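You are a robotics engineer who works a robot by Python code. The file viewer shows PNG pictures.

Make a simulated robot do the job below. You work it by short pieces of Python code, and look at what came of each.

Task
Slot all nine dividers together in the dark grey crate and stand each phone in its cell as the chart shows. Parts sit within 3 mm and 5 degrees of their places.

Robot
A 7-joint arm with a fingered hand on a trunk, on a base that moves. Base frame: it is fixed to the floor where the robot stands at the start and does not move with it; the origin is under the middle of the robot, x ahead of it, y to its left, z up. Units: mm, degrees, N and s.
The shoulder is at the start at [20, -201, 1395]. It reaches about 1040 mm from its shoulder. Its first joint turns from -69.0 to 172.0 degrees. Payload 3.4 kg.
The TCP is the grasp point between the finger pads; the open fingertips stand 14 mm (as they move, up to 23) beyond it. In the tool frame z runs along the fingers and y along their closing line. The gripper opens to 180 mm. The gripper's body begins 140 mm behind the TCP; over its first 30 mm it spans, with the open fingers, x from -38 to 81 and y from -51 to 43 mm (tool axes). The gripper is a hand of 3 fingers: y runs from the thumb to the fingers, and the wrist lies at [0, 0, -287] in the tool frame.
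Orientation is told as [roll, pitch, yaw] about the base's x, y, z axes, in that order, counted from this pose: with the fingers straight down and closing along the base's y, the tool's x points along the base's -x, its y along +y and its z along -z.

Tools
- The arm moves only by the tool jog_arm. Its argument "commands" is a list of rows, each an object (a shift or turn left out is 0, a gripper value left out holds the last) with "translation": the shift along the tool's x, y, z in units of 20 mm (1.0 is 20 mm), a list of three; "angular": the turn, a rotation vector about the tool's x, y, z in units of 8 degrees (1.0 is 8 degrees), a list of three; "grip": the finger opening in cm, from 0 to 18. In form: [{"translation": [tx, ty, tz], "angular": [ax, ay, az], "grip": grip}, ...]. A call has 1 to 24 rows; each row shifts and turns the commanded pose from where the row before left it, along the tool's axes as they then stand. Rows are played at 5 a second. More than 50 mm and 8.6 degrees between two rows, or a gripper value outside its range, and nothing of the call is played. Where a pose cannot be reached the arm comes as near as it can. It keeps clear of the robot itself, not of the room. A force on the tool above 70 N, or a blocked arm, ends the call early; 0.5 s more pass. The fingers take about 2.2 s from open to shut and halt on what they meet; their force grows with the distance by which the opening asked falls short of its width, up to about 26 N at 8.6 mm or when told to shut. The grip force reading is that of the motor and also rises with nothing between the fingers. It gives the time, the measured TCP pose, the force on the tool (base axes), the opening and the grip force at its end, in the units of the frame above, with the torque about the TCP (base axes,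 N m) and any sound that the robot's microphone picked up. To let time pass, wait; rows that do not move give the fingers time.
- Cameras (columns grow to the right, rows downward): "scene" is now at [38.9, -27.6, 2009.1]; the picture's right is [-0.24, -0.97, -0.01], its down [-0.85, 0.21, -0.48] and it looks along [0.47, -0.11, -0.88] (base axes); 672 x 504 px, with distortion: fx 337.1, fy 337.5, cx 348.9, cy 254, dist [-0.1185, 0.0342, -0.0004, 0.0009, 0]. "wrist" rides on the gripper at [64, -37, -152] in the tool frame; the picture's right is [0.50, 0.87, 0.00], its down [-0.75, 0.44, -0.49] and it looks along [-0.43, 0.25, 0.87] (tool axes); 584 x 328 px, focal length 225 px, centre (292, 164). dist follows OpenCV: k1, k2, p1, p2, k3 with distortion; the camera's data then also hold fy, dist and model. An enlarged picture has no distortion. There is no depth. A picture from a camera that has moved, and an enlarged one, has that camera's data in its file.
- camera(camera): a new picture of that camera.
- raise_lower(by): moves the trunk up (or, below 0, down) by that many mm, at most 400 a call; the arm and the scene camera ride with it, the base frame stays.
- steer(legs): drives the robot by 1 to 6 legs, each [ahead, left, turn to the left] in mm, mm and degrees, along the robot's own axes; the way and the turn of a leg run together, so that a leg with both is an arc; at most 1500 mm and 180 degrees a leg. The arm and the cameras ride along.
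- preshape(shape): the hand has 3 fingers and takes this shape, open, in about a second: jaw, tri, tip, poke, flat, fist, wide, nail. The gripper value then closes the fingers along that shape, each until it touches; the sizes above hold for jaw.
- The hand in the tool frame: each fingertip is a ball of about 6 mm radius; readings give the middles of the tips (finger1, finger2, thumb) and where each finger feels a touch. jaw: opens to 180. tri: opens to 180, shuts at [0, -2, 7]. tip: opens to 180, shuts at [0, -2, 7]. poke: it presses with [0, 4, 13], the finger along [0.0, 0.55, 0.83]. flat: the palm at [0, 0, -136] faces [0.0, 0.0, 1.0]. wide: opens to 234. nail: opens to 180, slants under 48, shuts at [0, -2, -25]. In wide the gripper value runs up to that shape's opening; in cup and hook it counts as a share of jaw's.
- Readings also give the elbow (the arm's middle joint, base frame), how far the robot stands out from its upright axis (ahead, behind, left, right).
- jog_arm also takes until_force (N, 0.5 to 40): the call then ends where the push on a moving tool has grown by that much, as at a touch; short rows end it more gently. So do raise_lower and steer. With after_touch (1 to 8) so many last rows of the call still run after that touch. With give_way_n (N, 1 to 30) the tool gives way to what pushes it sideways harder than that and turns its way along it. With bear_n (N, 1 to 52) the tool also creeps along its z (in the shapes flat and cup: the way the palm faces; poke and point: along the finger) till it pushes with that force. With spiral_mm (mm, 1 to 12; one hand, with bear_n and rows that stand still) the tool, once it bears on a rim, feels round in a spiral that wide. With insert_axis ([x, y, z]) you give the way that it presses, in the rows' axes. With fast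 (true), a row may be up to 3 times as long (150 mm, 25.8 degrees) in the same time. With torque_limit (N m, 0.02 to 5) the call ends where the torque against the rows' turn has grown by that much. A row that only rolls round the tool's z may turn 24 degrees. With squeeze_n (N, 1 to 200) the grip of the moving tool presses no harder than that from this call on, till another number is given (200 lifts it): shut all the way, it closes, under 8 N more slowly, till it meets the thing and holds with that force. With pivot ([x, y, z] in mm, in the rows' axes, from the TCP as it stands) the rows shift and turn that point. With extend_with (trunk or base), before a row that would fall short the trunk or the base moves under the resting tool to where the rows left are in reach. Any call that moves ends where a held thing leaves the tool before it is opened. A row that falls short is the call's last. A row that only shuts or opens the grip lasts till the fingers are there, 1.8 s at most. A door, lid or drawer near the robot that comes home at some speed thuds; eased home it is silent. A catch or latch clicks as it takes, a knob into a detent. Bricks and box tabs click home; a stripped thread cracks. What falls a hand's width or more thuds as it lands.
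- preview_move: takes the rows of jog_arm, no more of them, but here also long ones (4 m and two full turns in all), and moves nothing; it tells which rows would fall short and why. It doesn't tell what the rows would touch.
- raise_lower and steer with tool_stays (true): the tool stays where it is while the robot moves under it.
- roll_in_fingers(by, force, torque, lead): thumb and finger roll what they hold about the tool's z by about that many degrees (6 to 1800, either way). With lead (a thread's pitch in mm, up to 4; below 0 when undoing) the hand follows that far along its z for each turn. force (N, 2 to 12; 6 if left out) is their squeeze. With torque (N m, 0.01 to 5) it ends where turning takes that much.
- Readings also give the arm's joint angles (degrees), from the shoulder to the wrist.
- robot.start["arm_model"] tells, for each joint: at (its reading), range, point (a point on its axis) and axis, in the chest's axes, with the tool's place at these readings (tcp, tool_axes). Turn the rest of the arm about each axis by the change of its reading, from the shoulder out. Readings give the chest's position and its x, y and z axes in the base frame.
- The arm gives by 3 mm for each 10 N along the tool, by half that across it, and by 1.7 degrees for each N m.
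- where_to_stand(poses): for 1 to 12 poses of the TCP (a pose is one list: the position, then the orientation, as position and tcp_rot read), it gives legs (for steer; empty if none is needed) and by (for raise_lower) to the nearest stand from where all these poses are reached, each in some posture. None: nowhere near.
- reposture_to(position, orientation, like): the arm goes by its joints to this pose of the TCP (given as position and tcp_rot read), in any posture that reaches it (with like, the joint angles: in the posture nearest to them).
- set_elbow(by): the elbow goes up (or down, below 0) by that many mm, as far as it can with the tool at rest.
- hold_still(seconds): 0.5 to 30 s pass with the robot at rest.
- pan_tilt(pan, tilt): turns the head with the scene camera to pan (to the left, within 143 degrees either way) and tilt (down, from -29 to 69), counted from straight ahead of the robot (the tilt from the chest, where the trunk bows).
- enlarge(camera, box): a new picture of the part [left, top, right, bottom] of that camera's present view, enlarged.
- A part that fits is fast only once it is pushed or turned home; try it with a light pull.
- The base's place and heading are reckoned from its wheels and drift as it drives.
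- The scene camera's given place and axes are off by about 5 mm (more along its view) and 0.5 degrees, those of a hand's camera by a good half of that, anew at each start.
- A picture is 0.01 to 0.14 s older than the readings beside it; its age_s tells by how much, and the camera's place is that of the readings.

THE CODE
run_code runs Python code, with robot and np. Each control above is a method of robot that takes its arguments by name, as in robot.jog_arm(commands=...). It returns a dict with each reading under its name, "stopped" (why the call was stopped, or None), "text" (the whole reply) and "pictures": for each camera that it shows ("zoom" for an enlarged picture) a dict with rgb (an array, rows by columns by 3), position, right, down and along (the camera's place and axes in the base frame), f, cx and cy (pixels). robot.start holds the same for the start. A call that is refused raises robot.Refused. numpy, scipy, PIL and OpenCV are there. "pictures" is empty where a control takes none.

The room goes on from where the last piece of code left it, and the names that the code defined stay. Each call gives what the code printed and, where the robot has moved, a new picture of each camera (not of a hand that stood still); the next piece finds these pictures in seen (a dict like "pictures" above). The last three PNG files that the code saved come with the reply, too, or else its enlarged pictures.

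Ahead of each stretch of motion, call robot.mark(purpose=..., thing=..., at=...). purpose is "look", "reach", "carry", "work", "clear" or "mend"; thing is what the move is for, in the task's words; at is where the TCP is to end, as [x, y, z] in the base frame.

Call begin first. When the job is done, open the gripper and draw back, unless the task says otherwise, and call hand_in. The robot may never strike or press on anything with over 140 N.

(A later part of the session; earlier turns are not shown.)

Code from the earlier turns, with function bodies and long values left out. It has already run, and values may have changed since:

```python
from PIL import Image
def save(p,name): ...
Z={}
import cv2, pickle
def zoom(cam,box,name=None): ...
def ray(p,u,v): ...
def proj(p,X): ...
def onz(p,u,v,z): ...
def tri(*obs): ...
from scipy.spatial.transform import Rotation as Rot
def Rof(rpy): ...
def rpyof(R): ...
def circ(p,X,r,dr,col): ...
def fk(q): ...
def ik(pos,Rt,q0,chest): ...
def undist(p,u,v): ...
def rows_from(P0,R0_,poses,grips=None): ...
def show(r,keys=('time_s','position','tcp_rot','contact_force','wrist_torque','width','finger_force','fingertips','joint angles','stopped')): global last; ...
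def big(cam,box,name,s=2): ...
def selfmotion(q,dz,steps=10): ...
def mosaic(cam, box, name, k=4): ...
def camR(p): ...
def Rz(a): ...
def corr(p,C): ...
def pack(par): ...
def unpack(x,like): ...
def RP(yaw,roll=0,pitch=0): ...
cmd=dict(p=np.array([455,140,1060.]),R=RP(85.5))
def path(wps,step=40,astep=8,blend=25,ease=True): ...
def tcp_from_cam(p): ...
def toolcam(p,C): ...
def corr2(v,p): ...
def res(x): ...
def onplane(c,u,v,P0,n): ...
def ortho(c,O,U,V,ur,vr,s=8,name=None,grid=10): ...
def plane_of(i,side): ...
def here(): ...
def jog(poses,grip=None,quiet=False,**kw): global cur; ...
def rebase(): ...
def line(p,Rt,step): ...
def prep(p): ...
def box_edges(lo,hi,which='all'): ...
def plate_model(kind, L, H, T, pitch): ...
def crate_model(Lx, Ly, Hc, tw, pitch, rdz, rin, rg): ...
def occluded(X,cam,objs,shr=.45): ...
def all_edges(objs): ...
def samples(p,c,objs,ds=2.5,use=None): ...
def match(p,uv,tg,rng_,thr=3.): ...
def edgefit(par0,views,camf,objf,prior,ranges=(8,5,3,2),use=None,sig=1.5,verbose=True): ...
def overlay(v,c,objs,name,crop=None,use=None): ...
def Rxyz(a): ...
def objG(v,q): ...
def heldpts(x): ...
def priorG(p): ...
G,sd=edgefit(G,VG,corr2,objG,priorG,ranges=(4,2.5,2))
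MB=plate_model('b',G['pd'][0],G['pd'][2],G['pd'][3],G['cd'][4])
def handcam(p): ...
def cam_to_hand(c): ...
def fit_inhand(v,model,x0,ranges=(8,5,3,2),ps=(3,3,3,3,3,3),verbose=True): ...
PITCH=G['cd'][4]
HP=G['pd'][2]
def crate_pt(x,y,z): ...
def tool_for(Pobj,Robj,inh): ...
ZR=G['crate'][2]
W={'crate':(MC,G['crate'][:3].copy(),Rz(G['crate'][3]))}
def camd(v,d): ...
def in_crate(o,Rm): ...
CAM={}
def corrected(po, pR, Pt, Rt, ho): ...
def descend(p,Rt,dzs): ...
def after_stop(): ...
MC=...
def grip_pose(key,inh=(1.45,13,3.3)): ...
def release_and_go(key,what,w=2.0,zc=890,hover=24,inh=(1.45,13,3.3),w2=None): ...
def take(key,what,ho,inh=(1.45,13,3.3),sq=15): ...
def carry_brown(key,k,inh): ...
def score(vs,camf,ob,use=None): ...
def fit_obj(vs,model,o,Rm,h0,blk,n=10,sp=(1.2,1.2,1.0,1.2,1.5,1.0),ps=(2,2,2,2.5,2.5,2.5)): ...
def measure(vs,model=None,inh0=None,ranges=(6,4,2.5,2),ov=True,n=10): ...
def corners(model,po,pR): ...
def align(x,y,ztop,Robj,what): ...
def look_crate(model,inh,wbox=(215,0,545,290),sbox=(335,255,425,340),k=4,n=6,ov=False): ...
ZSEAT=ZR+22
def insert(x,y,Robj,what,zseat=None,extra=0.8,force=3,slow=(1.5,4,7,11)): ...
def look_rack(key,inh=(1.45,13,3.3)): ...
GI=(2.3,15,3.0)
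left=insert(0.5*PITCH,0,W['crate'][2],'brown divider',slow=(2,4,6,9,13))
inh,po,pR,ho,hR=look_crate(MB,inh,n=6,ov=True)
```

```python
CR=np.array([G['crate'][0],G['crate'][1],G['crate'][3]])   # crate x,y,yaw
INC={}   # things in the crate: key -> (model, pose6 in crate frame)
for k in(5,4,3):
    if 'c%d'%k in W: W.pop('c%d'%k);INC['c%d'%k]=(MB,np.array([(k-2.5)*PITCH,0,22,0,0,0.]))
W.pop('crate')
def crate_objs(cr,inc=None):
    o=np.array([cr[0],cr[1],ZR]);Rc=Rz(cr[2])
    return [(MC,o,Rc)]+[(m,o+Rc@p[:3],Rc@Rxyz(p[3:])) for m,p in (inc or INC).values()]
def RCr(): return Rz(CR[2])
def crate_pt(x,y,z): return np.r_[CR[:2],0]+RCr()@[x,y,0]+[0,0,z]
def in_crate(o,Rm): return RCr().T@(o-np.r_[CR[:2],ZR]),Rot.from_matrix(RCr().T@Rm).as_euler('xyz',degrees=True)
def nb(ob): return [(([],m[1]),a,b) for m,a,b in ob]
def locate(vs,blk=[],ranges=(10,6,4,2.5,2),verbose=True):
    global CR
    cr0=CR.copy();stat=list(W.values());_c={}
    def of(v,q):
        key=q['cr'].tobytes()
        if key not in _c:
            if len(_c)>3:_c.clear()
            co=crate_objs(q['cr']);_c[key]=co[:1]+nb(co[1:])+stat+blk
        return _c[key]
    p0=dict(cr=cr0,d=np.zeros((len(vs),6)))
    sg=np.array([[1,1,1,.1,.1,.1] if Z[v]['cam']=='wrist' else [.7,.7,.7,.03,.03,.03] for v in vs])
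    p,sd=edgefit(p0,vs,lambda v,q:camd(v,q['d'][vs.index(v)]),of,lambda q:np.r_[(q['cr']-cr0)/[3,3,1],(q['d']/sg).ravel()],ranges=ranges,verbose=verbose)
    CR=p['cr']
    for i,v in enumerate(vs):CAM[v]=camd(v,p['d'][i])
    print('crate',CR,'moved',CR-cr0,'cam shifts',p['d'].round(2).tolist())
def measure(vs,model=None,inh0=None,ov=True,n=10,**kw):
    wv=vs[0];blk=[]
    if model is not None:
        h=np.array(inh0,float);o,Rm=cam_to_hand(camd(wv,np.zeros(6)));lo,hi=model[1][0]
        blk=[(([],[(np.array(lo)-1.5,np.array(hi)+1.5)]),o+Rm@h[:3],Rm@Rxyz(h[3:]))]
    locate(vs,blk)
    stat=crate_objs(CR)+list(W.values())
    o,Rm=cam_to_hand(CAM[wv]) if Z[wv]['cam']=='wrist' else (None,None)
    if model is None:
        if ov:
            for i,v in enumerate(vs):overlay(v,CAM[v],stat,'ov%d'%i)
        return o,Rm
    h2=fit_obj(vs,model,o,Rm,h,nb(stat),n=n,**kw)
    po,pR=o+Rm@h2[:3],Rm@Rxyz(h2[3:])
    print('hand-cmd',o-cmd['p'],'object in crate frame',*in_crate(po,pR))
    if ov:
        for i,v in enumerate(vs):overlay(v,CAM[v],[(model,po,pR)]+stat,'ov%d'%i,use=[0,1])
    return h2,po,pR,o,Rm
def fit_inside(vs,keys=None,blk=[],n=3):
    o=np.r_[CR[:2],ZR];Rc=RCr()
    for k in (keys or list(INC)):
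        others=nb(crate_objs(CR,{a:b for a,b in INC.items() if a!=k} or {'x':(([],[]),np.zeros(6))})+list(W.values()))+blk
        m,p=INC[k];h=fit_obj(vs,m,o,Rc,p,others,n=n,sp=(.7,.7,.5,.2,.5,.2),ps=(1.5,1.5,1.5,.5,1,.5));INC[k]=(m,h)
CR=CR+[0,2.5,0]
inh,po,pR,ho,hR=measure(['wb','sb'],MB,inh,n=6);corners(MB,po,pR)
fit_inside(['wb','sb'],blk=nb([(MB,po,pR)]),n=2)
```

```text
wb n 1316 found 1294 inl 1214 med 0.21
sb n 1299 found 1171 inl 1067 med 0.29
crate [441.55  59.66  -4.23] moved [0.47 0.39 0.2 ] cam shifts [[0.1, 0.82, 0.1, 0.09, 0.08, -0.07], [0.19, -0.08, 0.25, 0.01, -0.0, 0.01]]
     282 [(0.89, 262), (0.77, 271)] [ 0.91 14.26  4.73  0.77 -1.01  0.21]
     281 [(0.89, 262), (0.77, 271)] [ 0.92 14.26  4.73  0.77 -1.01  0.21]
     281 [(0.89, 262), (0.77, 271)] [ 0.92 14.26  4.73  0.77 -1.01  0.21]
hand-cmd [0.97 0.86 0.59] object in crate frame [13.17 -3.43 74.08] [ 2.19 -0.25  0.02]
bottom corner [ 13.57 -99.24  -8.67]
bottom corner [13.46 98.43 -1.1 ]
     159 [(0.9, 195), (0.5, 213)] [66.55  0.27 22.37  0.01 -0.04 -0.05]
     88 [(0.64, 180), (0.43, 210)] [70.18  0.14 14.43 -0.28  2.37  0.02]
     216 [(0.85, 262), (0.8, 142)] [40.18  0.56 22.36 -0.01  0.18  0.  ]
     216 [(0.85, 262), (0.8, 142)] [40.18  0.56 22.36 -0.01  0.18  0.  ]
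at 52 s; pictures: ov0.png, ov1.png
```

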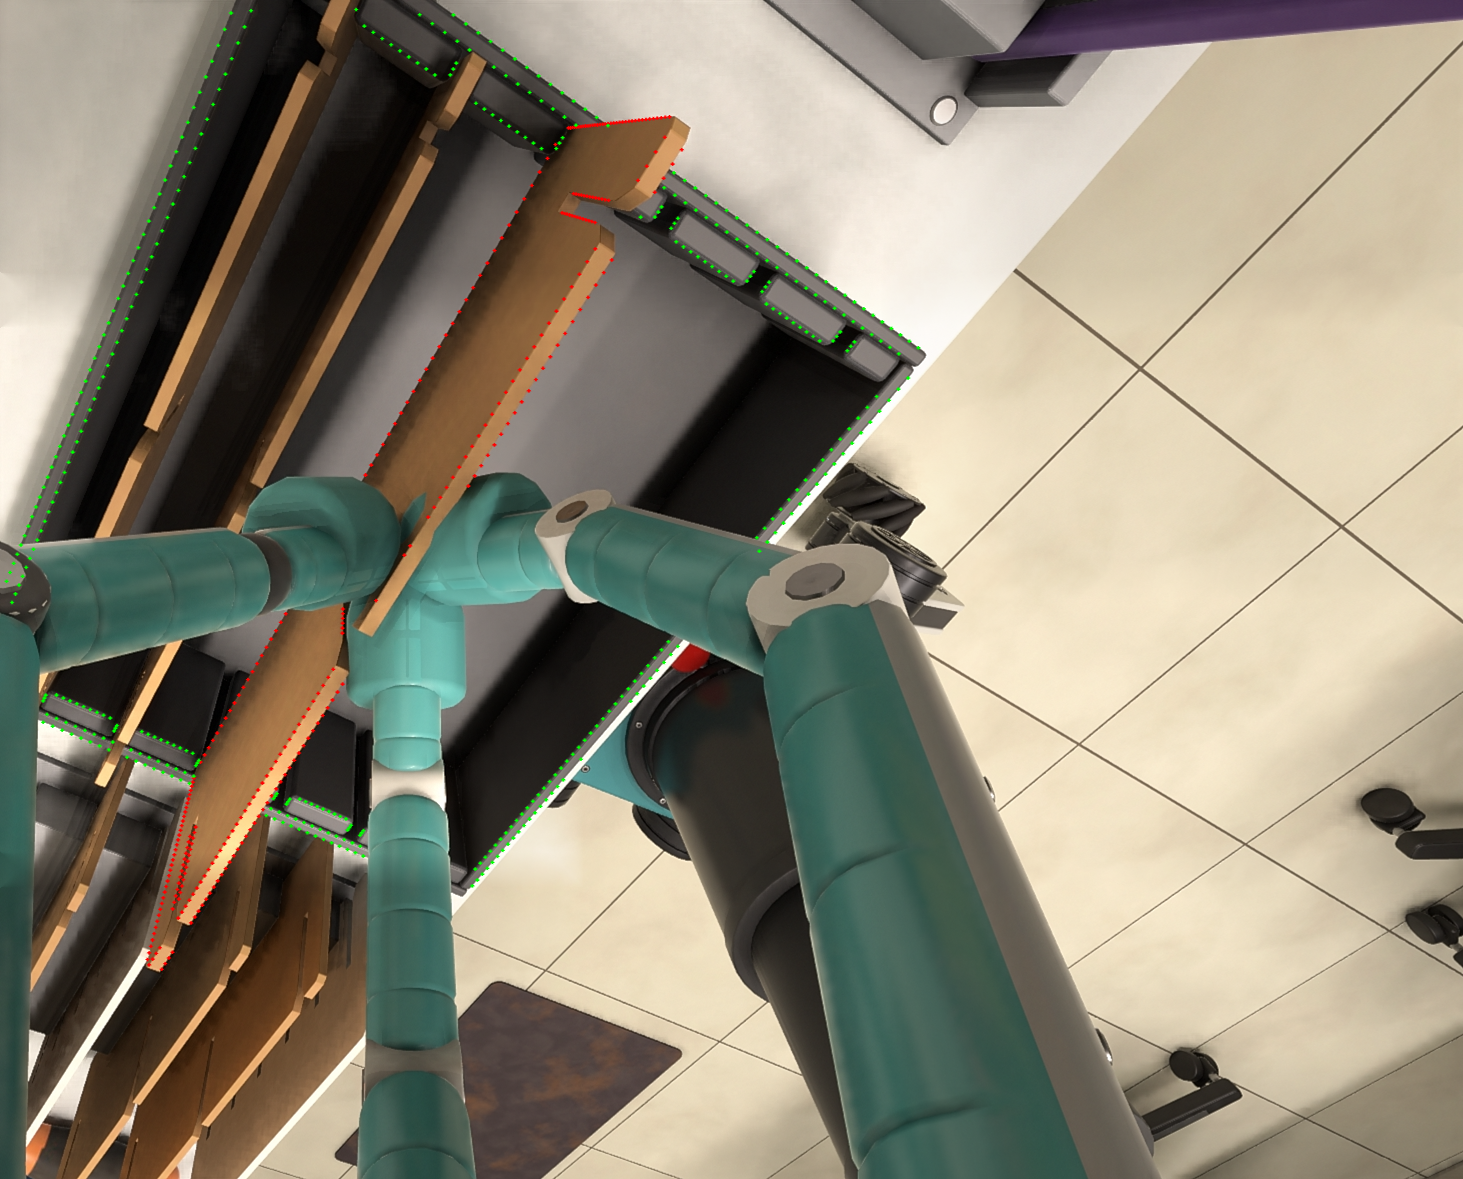

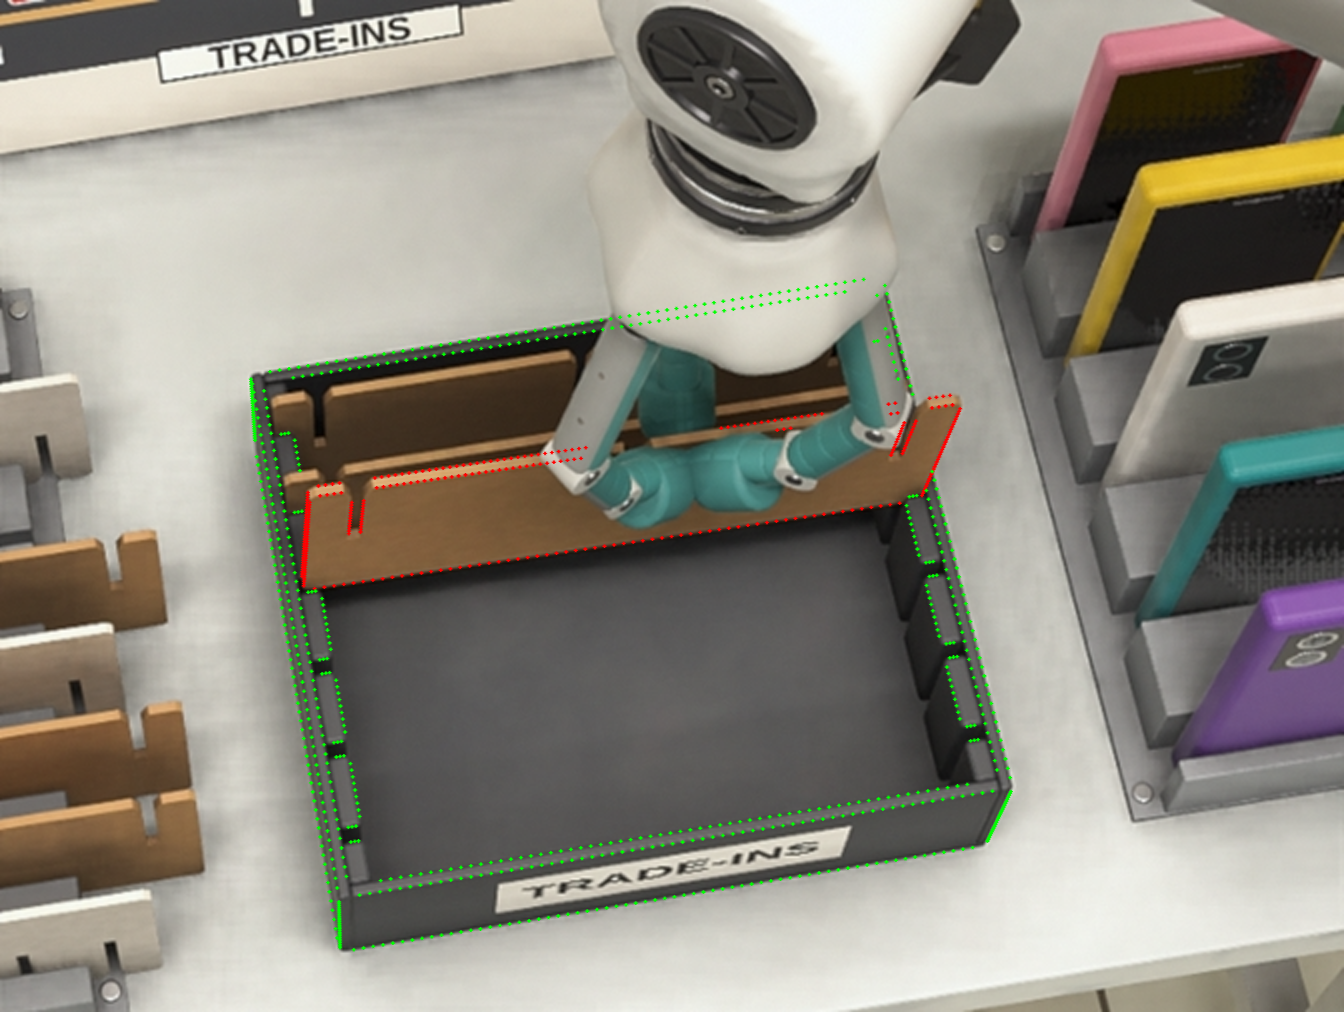

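```python
def crop_at(v,X,half,s,name=None):
    u,w=proj(CAM[v],X);im=cv2.getRectSubPix(Z[v]['rgb'],(2*half,2*half),(float(u),float(w)))
    im=cv2.resize(im,None,fx=s,fy=s,interpolation=cv2.INTER_CUBIC);return (255*(im/255.)**.6).astype(np.uint8)
XL=crate_pt(13.4,97,ZR-1.5);XR=crate_pt(13.4,-97,ZR-1.5)
Image.fromarray(np.hstack([crop_at('sb',XL,50,6),crop_at('wb',XL,50,6)])).save('c1.png')
w=robot.camera(camera='wrist')['pictures']['wrist'];u,v=proj(w,XL);big('wrist',[u-45,v-27,u+45,v+27],'c2')
s_=robot.camera(camera='scene')['pictures']['scene'];big('scene',[338,290,368,312],'c3');
```

```text
at 52 s; pictures: c1.png, c2.png, c3.png
```

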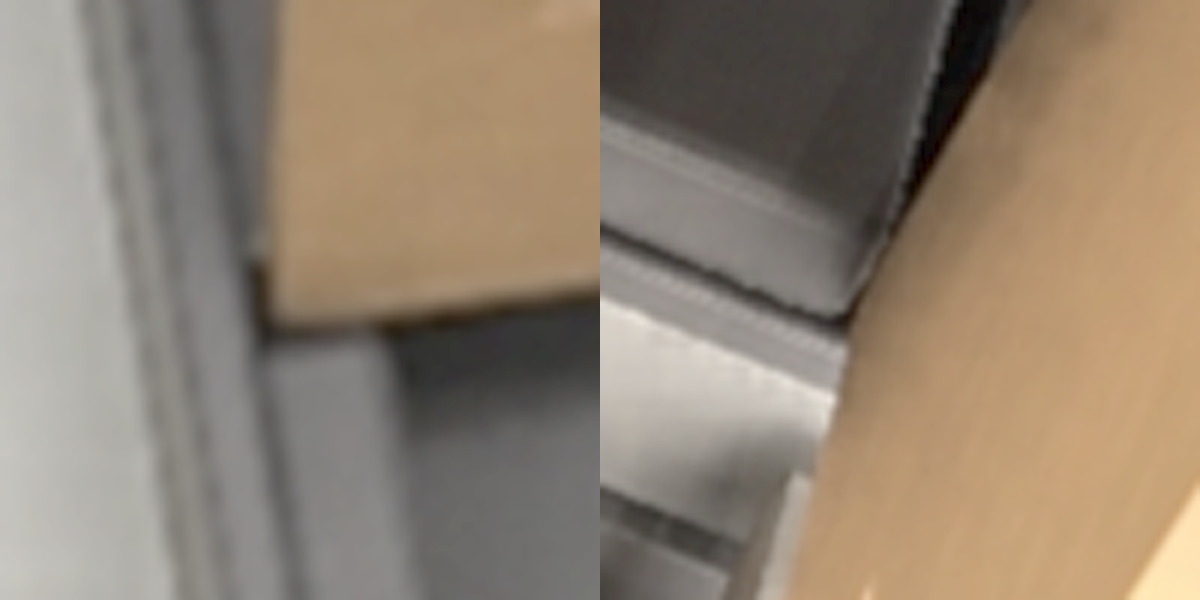

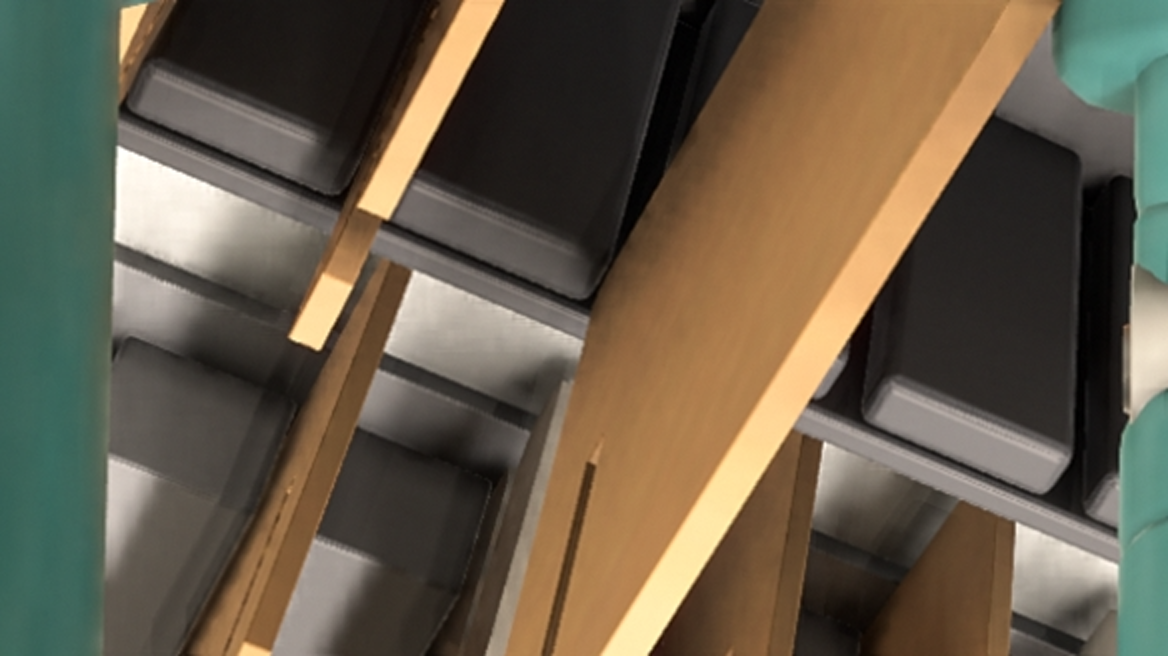

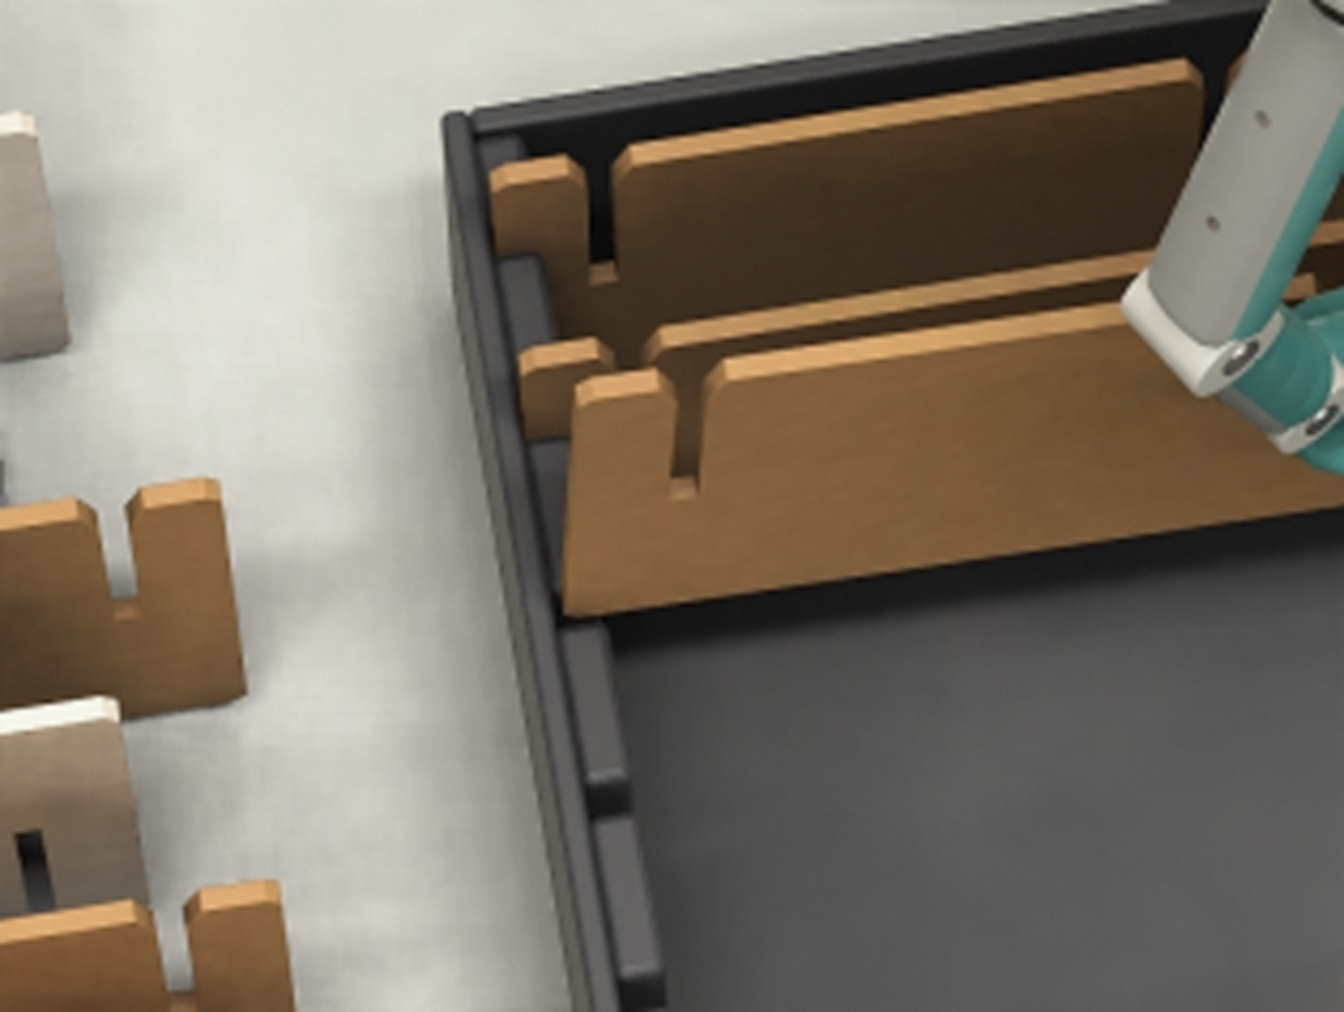

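```python
p1,R1=corrected(po,pR,crate_pt(13.25,-0.3,ZR+70.5),RCr()@Rz(0.08),ho);print(p1-cmd['p'],rpyof(R1))
robot.mark(purpose='mend',thing='brown divider',at=p1.round(1).tolist())
pa=cmd['p'].copy();r=jog(line(p1,R1,1.2),until_force=2.5)
inh,po,pR,ho,hR=look_crate(MB,inh,n=4,ov=False)
```

```text
[ 0.29  2.93 -3.03] [ 0.96  0.64 85.65]
{'time_s': 52.6, 'position': [452.3, 42.9, 893.1], 'tcp_rot': [1.2, 0.3, 85.5], 'contact_force': [-0.4, -0.3, -0.4], 'wrist_torque': [-0.02, -0.02, -0.01], 'width': 2.6, 'finger_force': 15.2, 'fingertips': [[3.9, 3.7, 6.9], [-3.9, 4.0, 6.3], [0.0, -5.9, 6.5]], 'stopped': None}
  >> ['touch: [-, -, [0.6, -2.8, 5.5]]', "joints allow a turn about the tool's z of: [130.0, -220.0]"]
  cmd [451.68  43.32 891.71] [ 0.96  0.64 85.65]  camTCP [451.26  43.06 892.9 ] [ 1.13  0.23 85.62]
wb n 1224 found 1199 inl 1113 med 0.21
sb n 1297 found 1160 inl 1053 med 0.3
crate [441.53  59.66  -4.23] moved [-0.02 -0.01 -0.  ] cam shifts [[0.5, 1.36, 0.56, -0.0, 0.07, -0.09], [0.18, -0.08, 0.32, 0.01, 0.0, 0.01]]
     295 [(0.87, 261), (0.84, 270)] [ 0.82 14.46  4.45 -0.32 -1.66  0.25]
     295 [(0.87, 261), (0.84, 270)] [ 0.82 14.46  4.45 -0.32 -1.66  0.25]
     295 [(0.87, 261), (0.84, 270)] [ 0.82 14.46  4.45 -0.33 -1.66  0.25]
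hand-cmd [-0.03  1.14  1.79] object in crate frame [12.2   0.06 71.56] [-0.56 -0.45  0.02]
bottom corner [ 12.84 -99.61  -6.49]
bottom corner [12.8  98.2  -8.42]
at 53 s; pictures: scene, wrist, wb.png, sb.png
```

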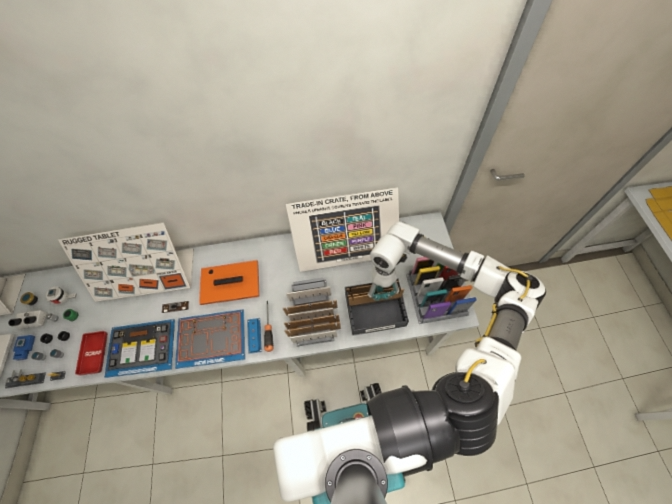

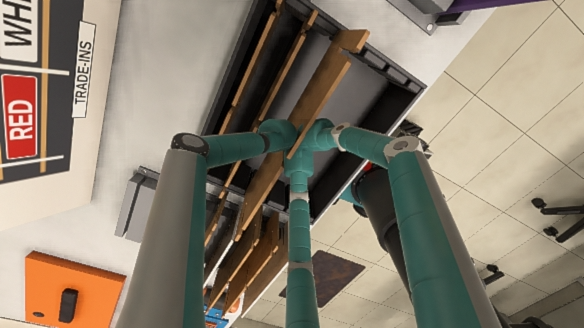

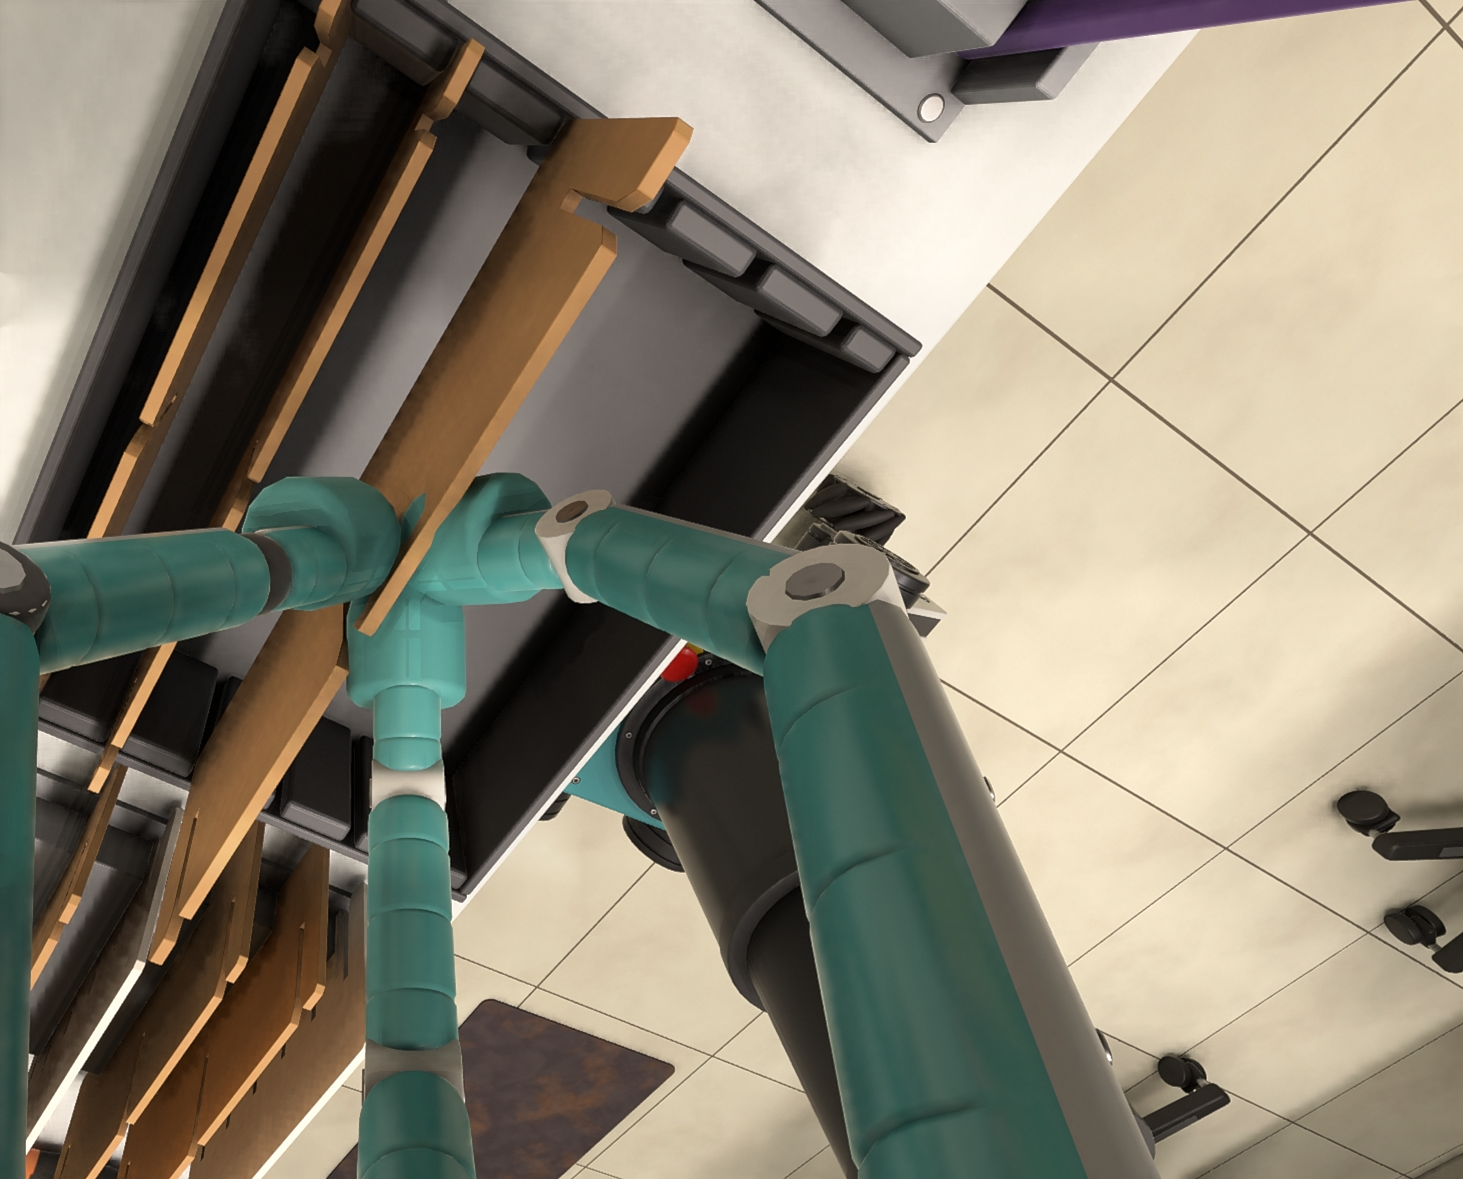

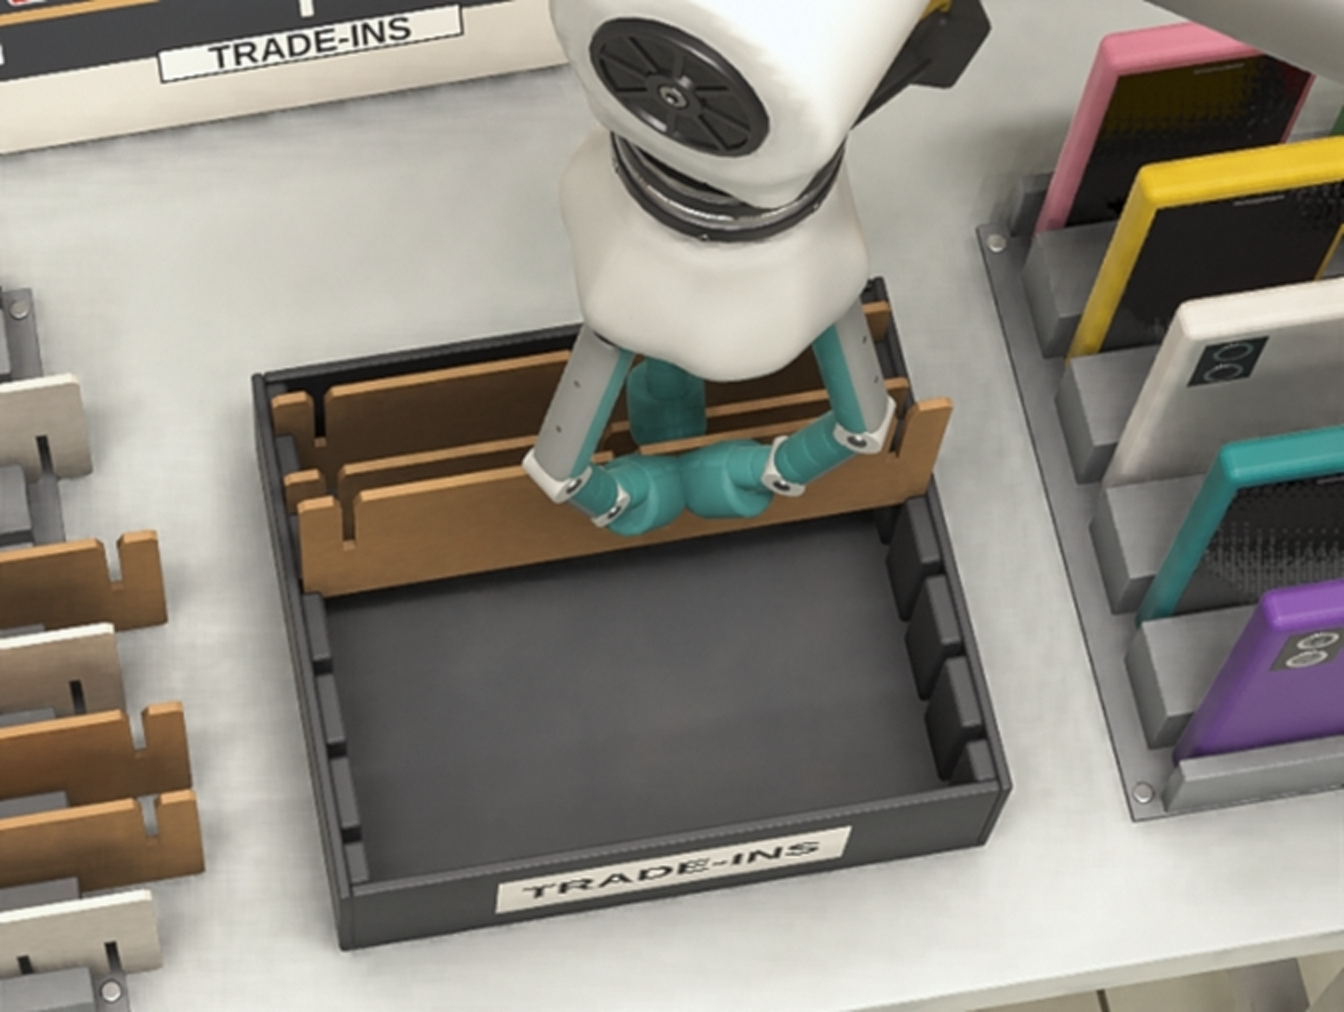

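```python
ZSEAT=ZR+22.3
left=insert(13.1,0,RCr(),'brown divider',slow=(2,5,10))
if left<1.5:
    INC['c3']=(MB,np.array([0.5*PITCH,0,22.3,0,0,0.]))
    release_and_go('r5','brown divider',w=1.5,inh=GI);ho=look_rack('r5',GI);big('scene',(335,265,425,340),'sc')
```

```text
{'time_s': 55.6, 'position': [453.3, 41.9, 842.8], 'tcp_rot': [1.8, 0.1, 85.6], 'contact_force': [0.3, -0.5, 1.0], 'wrist_torque': [0.01, 0.0, -0.01], 'width': 2.6, 'finger_force': 14.9, 'fingertips': [[3.9, 3.7, 6.9], [-3.9, 4.0, 6.3], [0.0, -5.9, 6.5]], 'stopped': None}
  >> ['touch: [-, -, [-0.1, -2.8, 6.4]]', "joints allow a turn about the tool's z of: [130.0, -220.0]"]
  cmd [452.54  43.24 841.52] [ 1.42  0.08 85.64]  camTCP [452.64  42.79 843.17] [ 1.79  0.14 85.54]
left to go -0.8
{'time_s': 57.1, 'position': [453.1, 42.1, 842.5], 'tcp_rot': [1.8, 0.1, 85.6], 'contact_force': [-0.1, -1.2, 0.0], 'wrist_torque': [-0.01, 0.03, 0.02], 'width': 15.8, 'finger_force': 0.1, 'fingertips': [[10.7, 7.1, 7.2], [-11.4, 7.1, 7.1], [0.2, -12.9, 6.9]], 'stopped': None}
  >> ['mean force: [0.06, -0.09, 0.41]', 'touch: [-, -, [-0.7, -26.7, -3.8]]', "joints allow a turn about the tool's z of: [130.0, -220.0]"]
  cmd [452.54  43.24 841.52] [ 1.42  0.08 85.64]  camTCP [452.46  43.07 842.86] [ 1.79  0.15 85.53]
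{'time_s': 59.7, 'position': [487.5, 280.1, 864.8], 'tcp_rot': [0.4, 0.0, 85.6], 'contact_force': [-0.1, -0.5, 0.1], 'wrist_torque': [-0.01, -0.02, -0.01], 'width': 16.4, 'finger_force': 0.1, 'fingertips': [[11.4, 7.7, 7.2], [-11.4, 7.1, 7.1], [0.1, -14.4, 6.9]], 'stopped': None}
  >> ["joints allow a turn about the tool's z of: [130.0, -240.0]"]
  cmd [486.87 280.41 866.37] [ 0.    0.   85.59]  camTCP [486.57 281.14 866.67] [ 0.28  0.01 85.51]
wa n 1293 found 1258 inl 1203 med 0.19
crate [441.55  59.44  -4.19] moved [ 0.03 -0.22  0.05] cam shifts [[0.08, -0.66, 0.46, -0.05, 0.02, 0.06]]
hand-cmd [-0.34 -0.09  0.72] to go [ -0.36   1.79 -23.82]
at 60 s; pictures: scene, wrist, wa.png, sc.png
```

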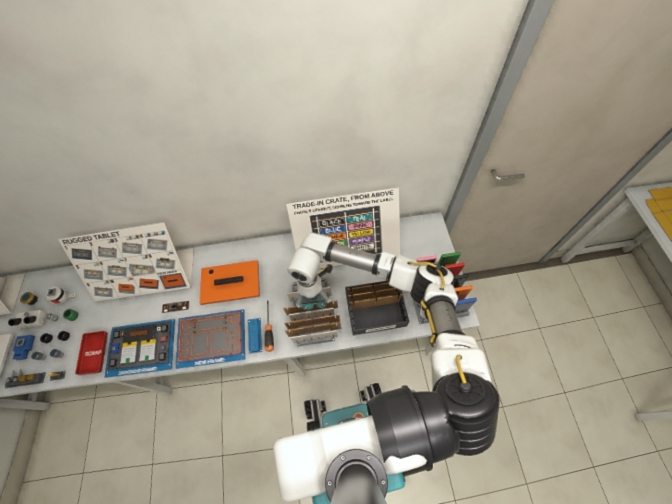

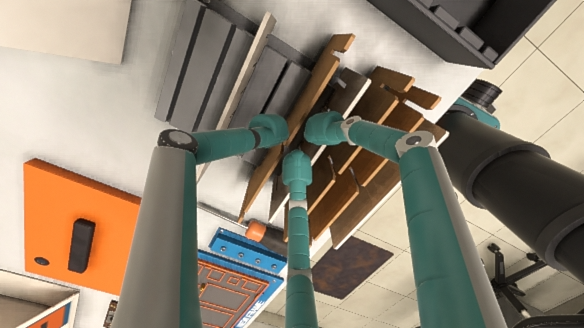

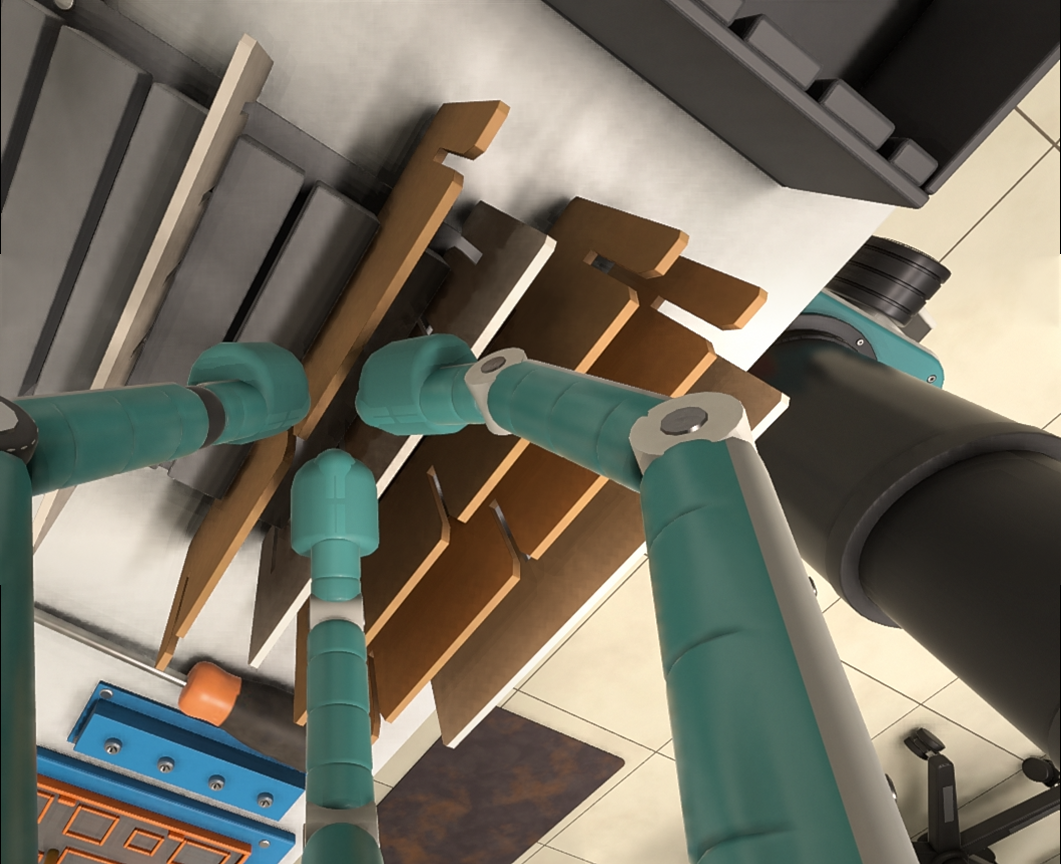

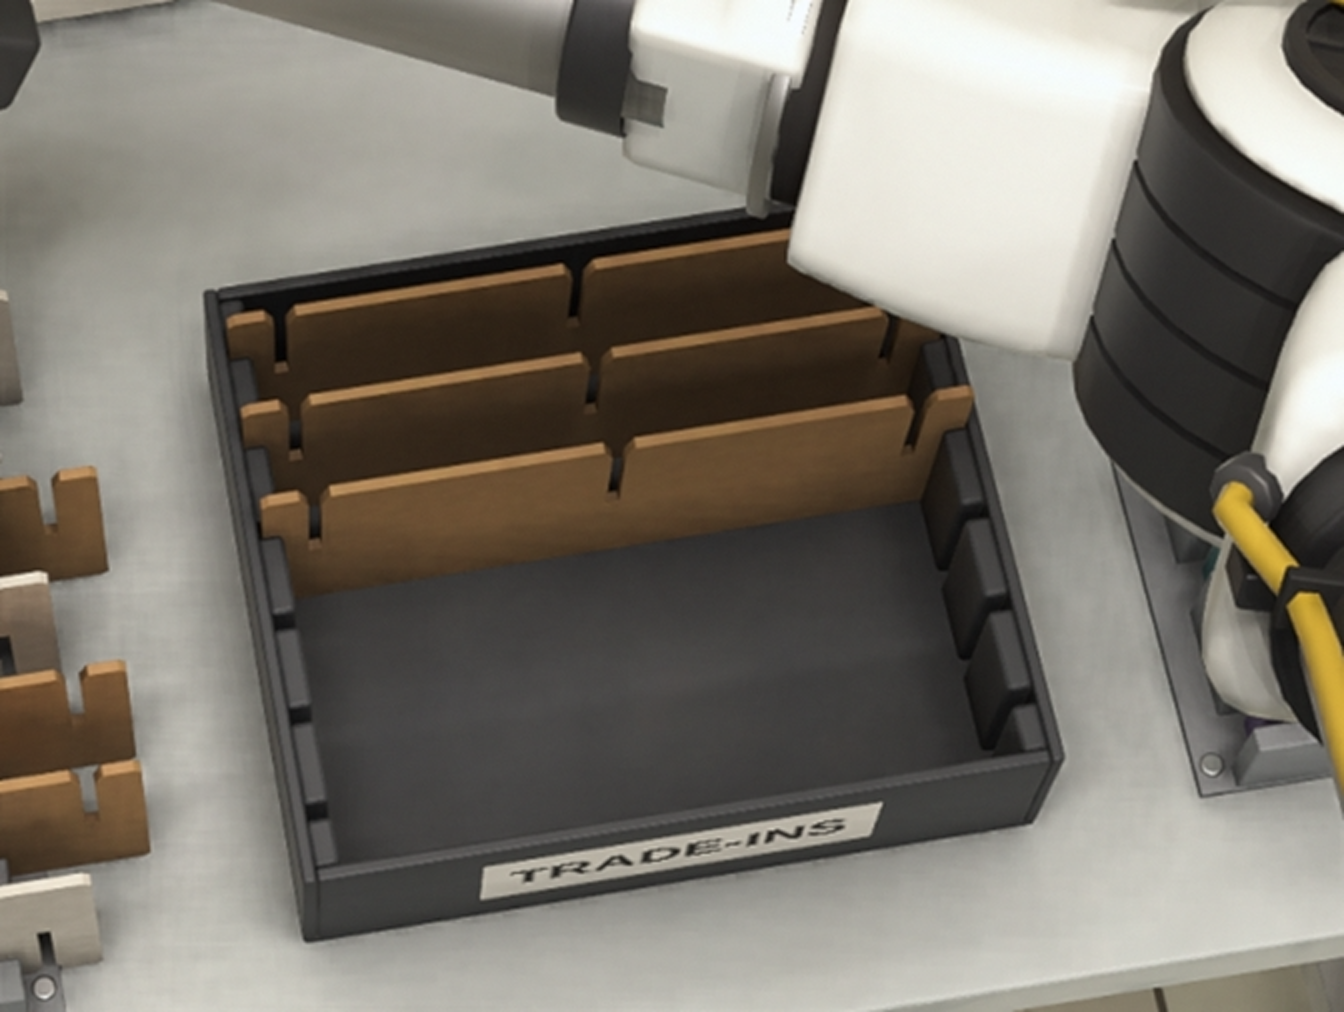

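```python
def carry_brown(key,k,inh,gap=8):
    W.pop(key)
    pt,Rt=tool_for(crate_pt((k-2.5)*PITCH,0,ZR+gap+HP),RCr(),inh);pt=pt-[0.2,1.1,1.2];Rt=Rxyz([0,-.25,0])@Rt
    p0,Rc0=cmd['p'].copy(),cmd['R']
    robot.mark(purpose='carry',thing='brown divider',at=pt.round(1).tolist())
    ps=[(p0+[0,0,5],Rc0),(p0+[0,0,16],Rc0)]
    cmd['p']=ps[-1][0]
    ps+=path([(np.r_[p0[:2],948],Rc0),(np.r_[pt[:2],948],Rt),(pt,Rt)],blend=20,step=36);cmd['p']=p0
    return jog(ps)
def worst(po,pR,model,x):
    L=model[1][0][1][1];H=-model[1][0][0][2]
    c=[in_crate(po+pR@[0,e*L,-H],pR)[0] for e in(-1,1)]
    return max(abs(a[0]-x) for a in c),abs(c[0][1]+c[1][1])/2
GI=(2.3,15,2.4)
if take('r5','brown divider',ho,inh=GI):
    inh=np.array([1.4,15,3.2,-1.8,-1.3,-0.2])
    carry_brown('r5',2,inh)
    inh,po,pR,ho,hR=look_crate(MB,inh,n=8,ov=False)
    align(-0.5*PITCH-.15,0,ZR+HP+1.5,RCr(),'brown divider')
    inh,po,pR,ho,hR=look_crate(MB,inh,n=3,ov=False);print(worst(po,pR,MB,-0.5*PITCH-.15))
```

```text
{'time_s': 61.2, 'position': [486.9, 283.6, 845.9], 'tcp_rot': [0.4, -0.1, 85.6], 'contact_force': [0.1, 0.0, 0.4], 'wrist_torque': [-0.01, 0.02, 0.03], 'width': 16.4, 'finger_force': 0.1, 'fingertips': [[11.4, 7.7, 7.2], [-11.4, 7.1, 7.1], [0.1, -14.4, 6.9]], 'stopped': None}
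  >> ["joints allow a turn about the tool's z of: [130.0, -240.0]"]
  cmd [486.51 282.2  843.15] [ 0.    0.   85.59]  camTCP [486.04 283.05 844.38] [ 0.25  0.07 85.52]
{'time_s': 62.5, 'position': [487.0, 283.4, 845.6], 'tcp_rot': [0.3, -0.1, 85.5], 'contact_force': [0.2, -0.4, 0.0], 'wrist_torque': [-0.01, 0.0, -0.02], 'width': 4.6, 'finger_force': 15.3, 'fingertips': [[3.4, 3.1, 6.0], [-3.7, 3.3, 5.6], [-0.2, -7.2, 6.2]], 'stopped': None}
  >> ['mean force: [-0.14, 0.1, -0.14]', 'touch: [-, -, [0.1, -3.3, 5.8]]', "joints allow a turn about the tool's z of: [130.0, -240.0]"]
  cmd [486.51 282.2  843.15] [ 0.    0.   85.59]  camTCP [486.17 282.89 844.05] [ 0.24  0.1  85.52]
{'time_s': 66.1, 'position': [425.9, 44.7, 910.1], 'tcp_rot': [1.3, -1.8, 85.8], 'contact_force': [-0.3, 0.8, -0.2], 'wrist_torque': [0.01, -0.01, -0.02], 'width': 4.6, 'finger_force': 15.1, 'fingertips': [[3.4, 3.1, 6.0], [-3.7, 3.3, 5.6], [-0.2, -7.2, 6.2]], 'stopped': None}
  >> ['touch: [-, -, [-0.4, -4.0, 5.7]]', "joints allow a turn about the tool's z of: [140.0, -220.0]"]
  cmd [425.49  44.57 908.5 ] [ 1.04 -1.82 86.02]  camTCP [425.94  45.47 911.24] [ 1.31 -1.77 85.89]
wb n 1213 found 1133 inl 1070 med 0.21
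sb n 1198 found 1061 inl 950 med 0.28
crate [441.52  59.64  -4.21] moved [-0.04  0.2  -0.03] cam shifts [[0.25, 0.53, -0.51, -0.03, -0.01, 0.03], [0.21, -0.12, 0.45, 0.01, -0.0, 0.01]]
     268 [(0.88, 256), (0.74, 270)] [ 1.63 15.13  0.76 -1.65 -0.7   0.57]
     268 [(0.88, 256), (0.74, 270)] [ 1.63 15.13  0.76 -1.65 -0.69  0.57]
     268 [(0.88, 256), (0.74, 270)] [ 1.63 15.13  0.76 -1.65 -0.7   0.57]
hand-cmd [0.7  1.35 2.19] object in crate frame [-12.67   0.29  85.55] [0.1  0.59 0.72]
bottom corner [-12.25 -98.48   6.36]
bottom corner [-14.72  99.32   6.72]
shift [-1.07 -0.19 -5.02] [ 0.46 -1.72 85.32]
{'time_s': 66.8, 'position': [424.2, 45.3, 905.3], 'tcp_rot': [0.9, -1.7, 85.4], 'contact_force': [-0.3, -0.2, -0.3], 'wrist_torque': [0.03, 0.01, -0.01], 'width': 4.6, 'finger_force': 15.1, 'fingertips': [[3.4, 3.1, 6.0], [-3.7, 3.3, 5.6], [-0.2, -7.2, 6.2]], 'stopped': None}
  >> ['touch: [-, -, [-0.3, -4.0, 6.1]]', "joints allow a turn about the tool's z of: [150.0, -220.0]"]
  cmd [424.41  44.37 903.48] [ 0.46 -1.72 85.32]  camTCP [424.25  44.76 905.89] [ 0.75 -1.73 85.4 ]
wb n 1239 found 1169 inl 1093 med 0.23
sb n 1195 found 1044 inl 936 med 0.29
crate [441.52  59.63  -4.21] moved [ 0.01 -0.01  0.  ] cam shifts [[0.91, 1.63, 0.34, -0.05, 0.07, 0.04], [0.16, -0.16, 0.39, 0.01, -0.0, 0.01]]
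     265 [(0.84, 256), (0.76, 273)] [ 1.69 15.17  0.98 -1.66 -0.64  0.58]
     265 [(0.84, 256), (0.76, 273)] [ 1.69 15.18  0.98 -1.66 -0.64  0.58]
     264 [(0.84, 256), (0.76, 273)] [ 1.69 15.18  0.98 -1.66 -0.64  0.58]
hand-cmd [0.51 1.87 2.74] object in crate frame [-13.78   0.55  81.31] [0.02 0.16 0.23]
bottom corner [-13.61 -98.32   2.25]
bottom corner [-14.4   99.49   2.33]
(np.float64(0.8478294697705131), np.float64(0.5842921035118209))
at 67 s; pictures: scene, wrist, wb.png, sb.png
```

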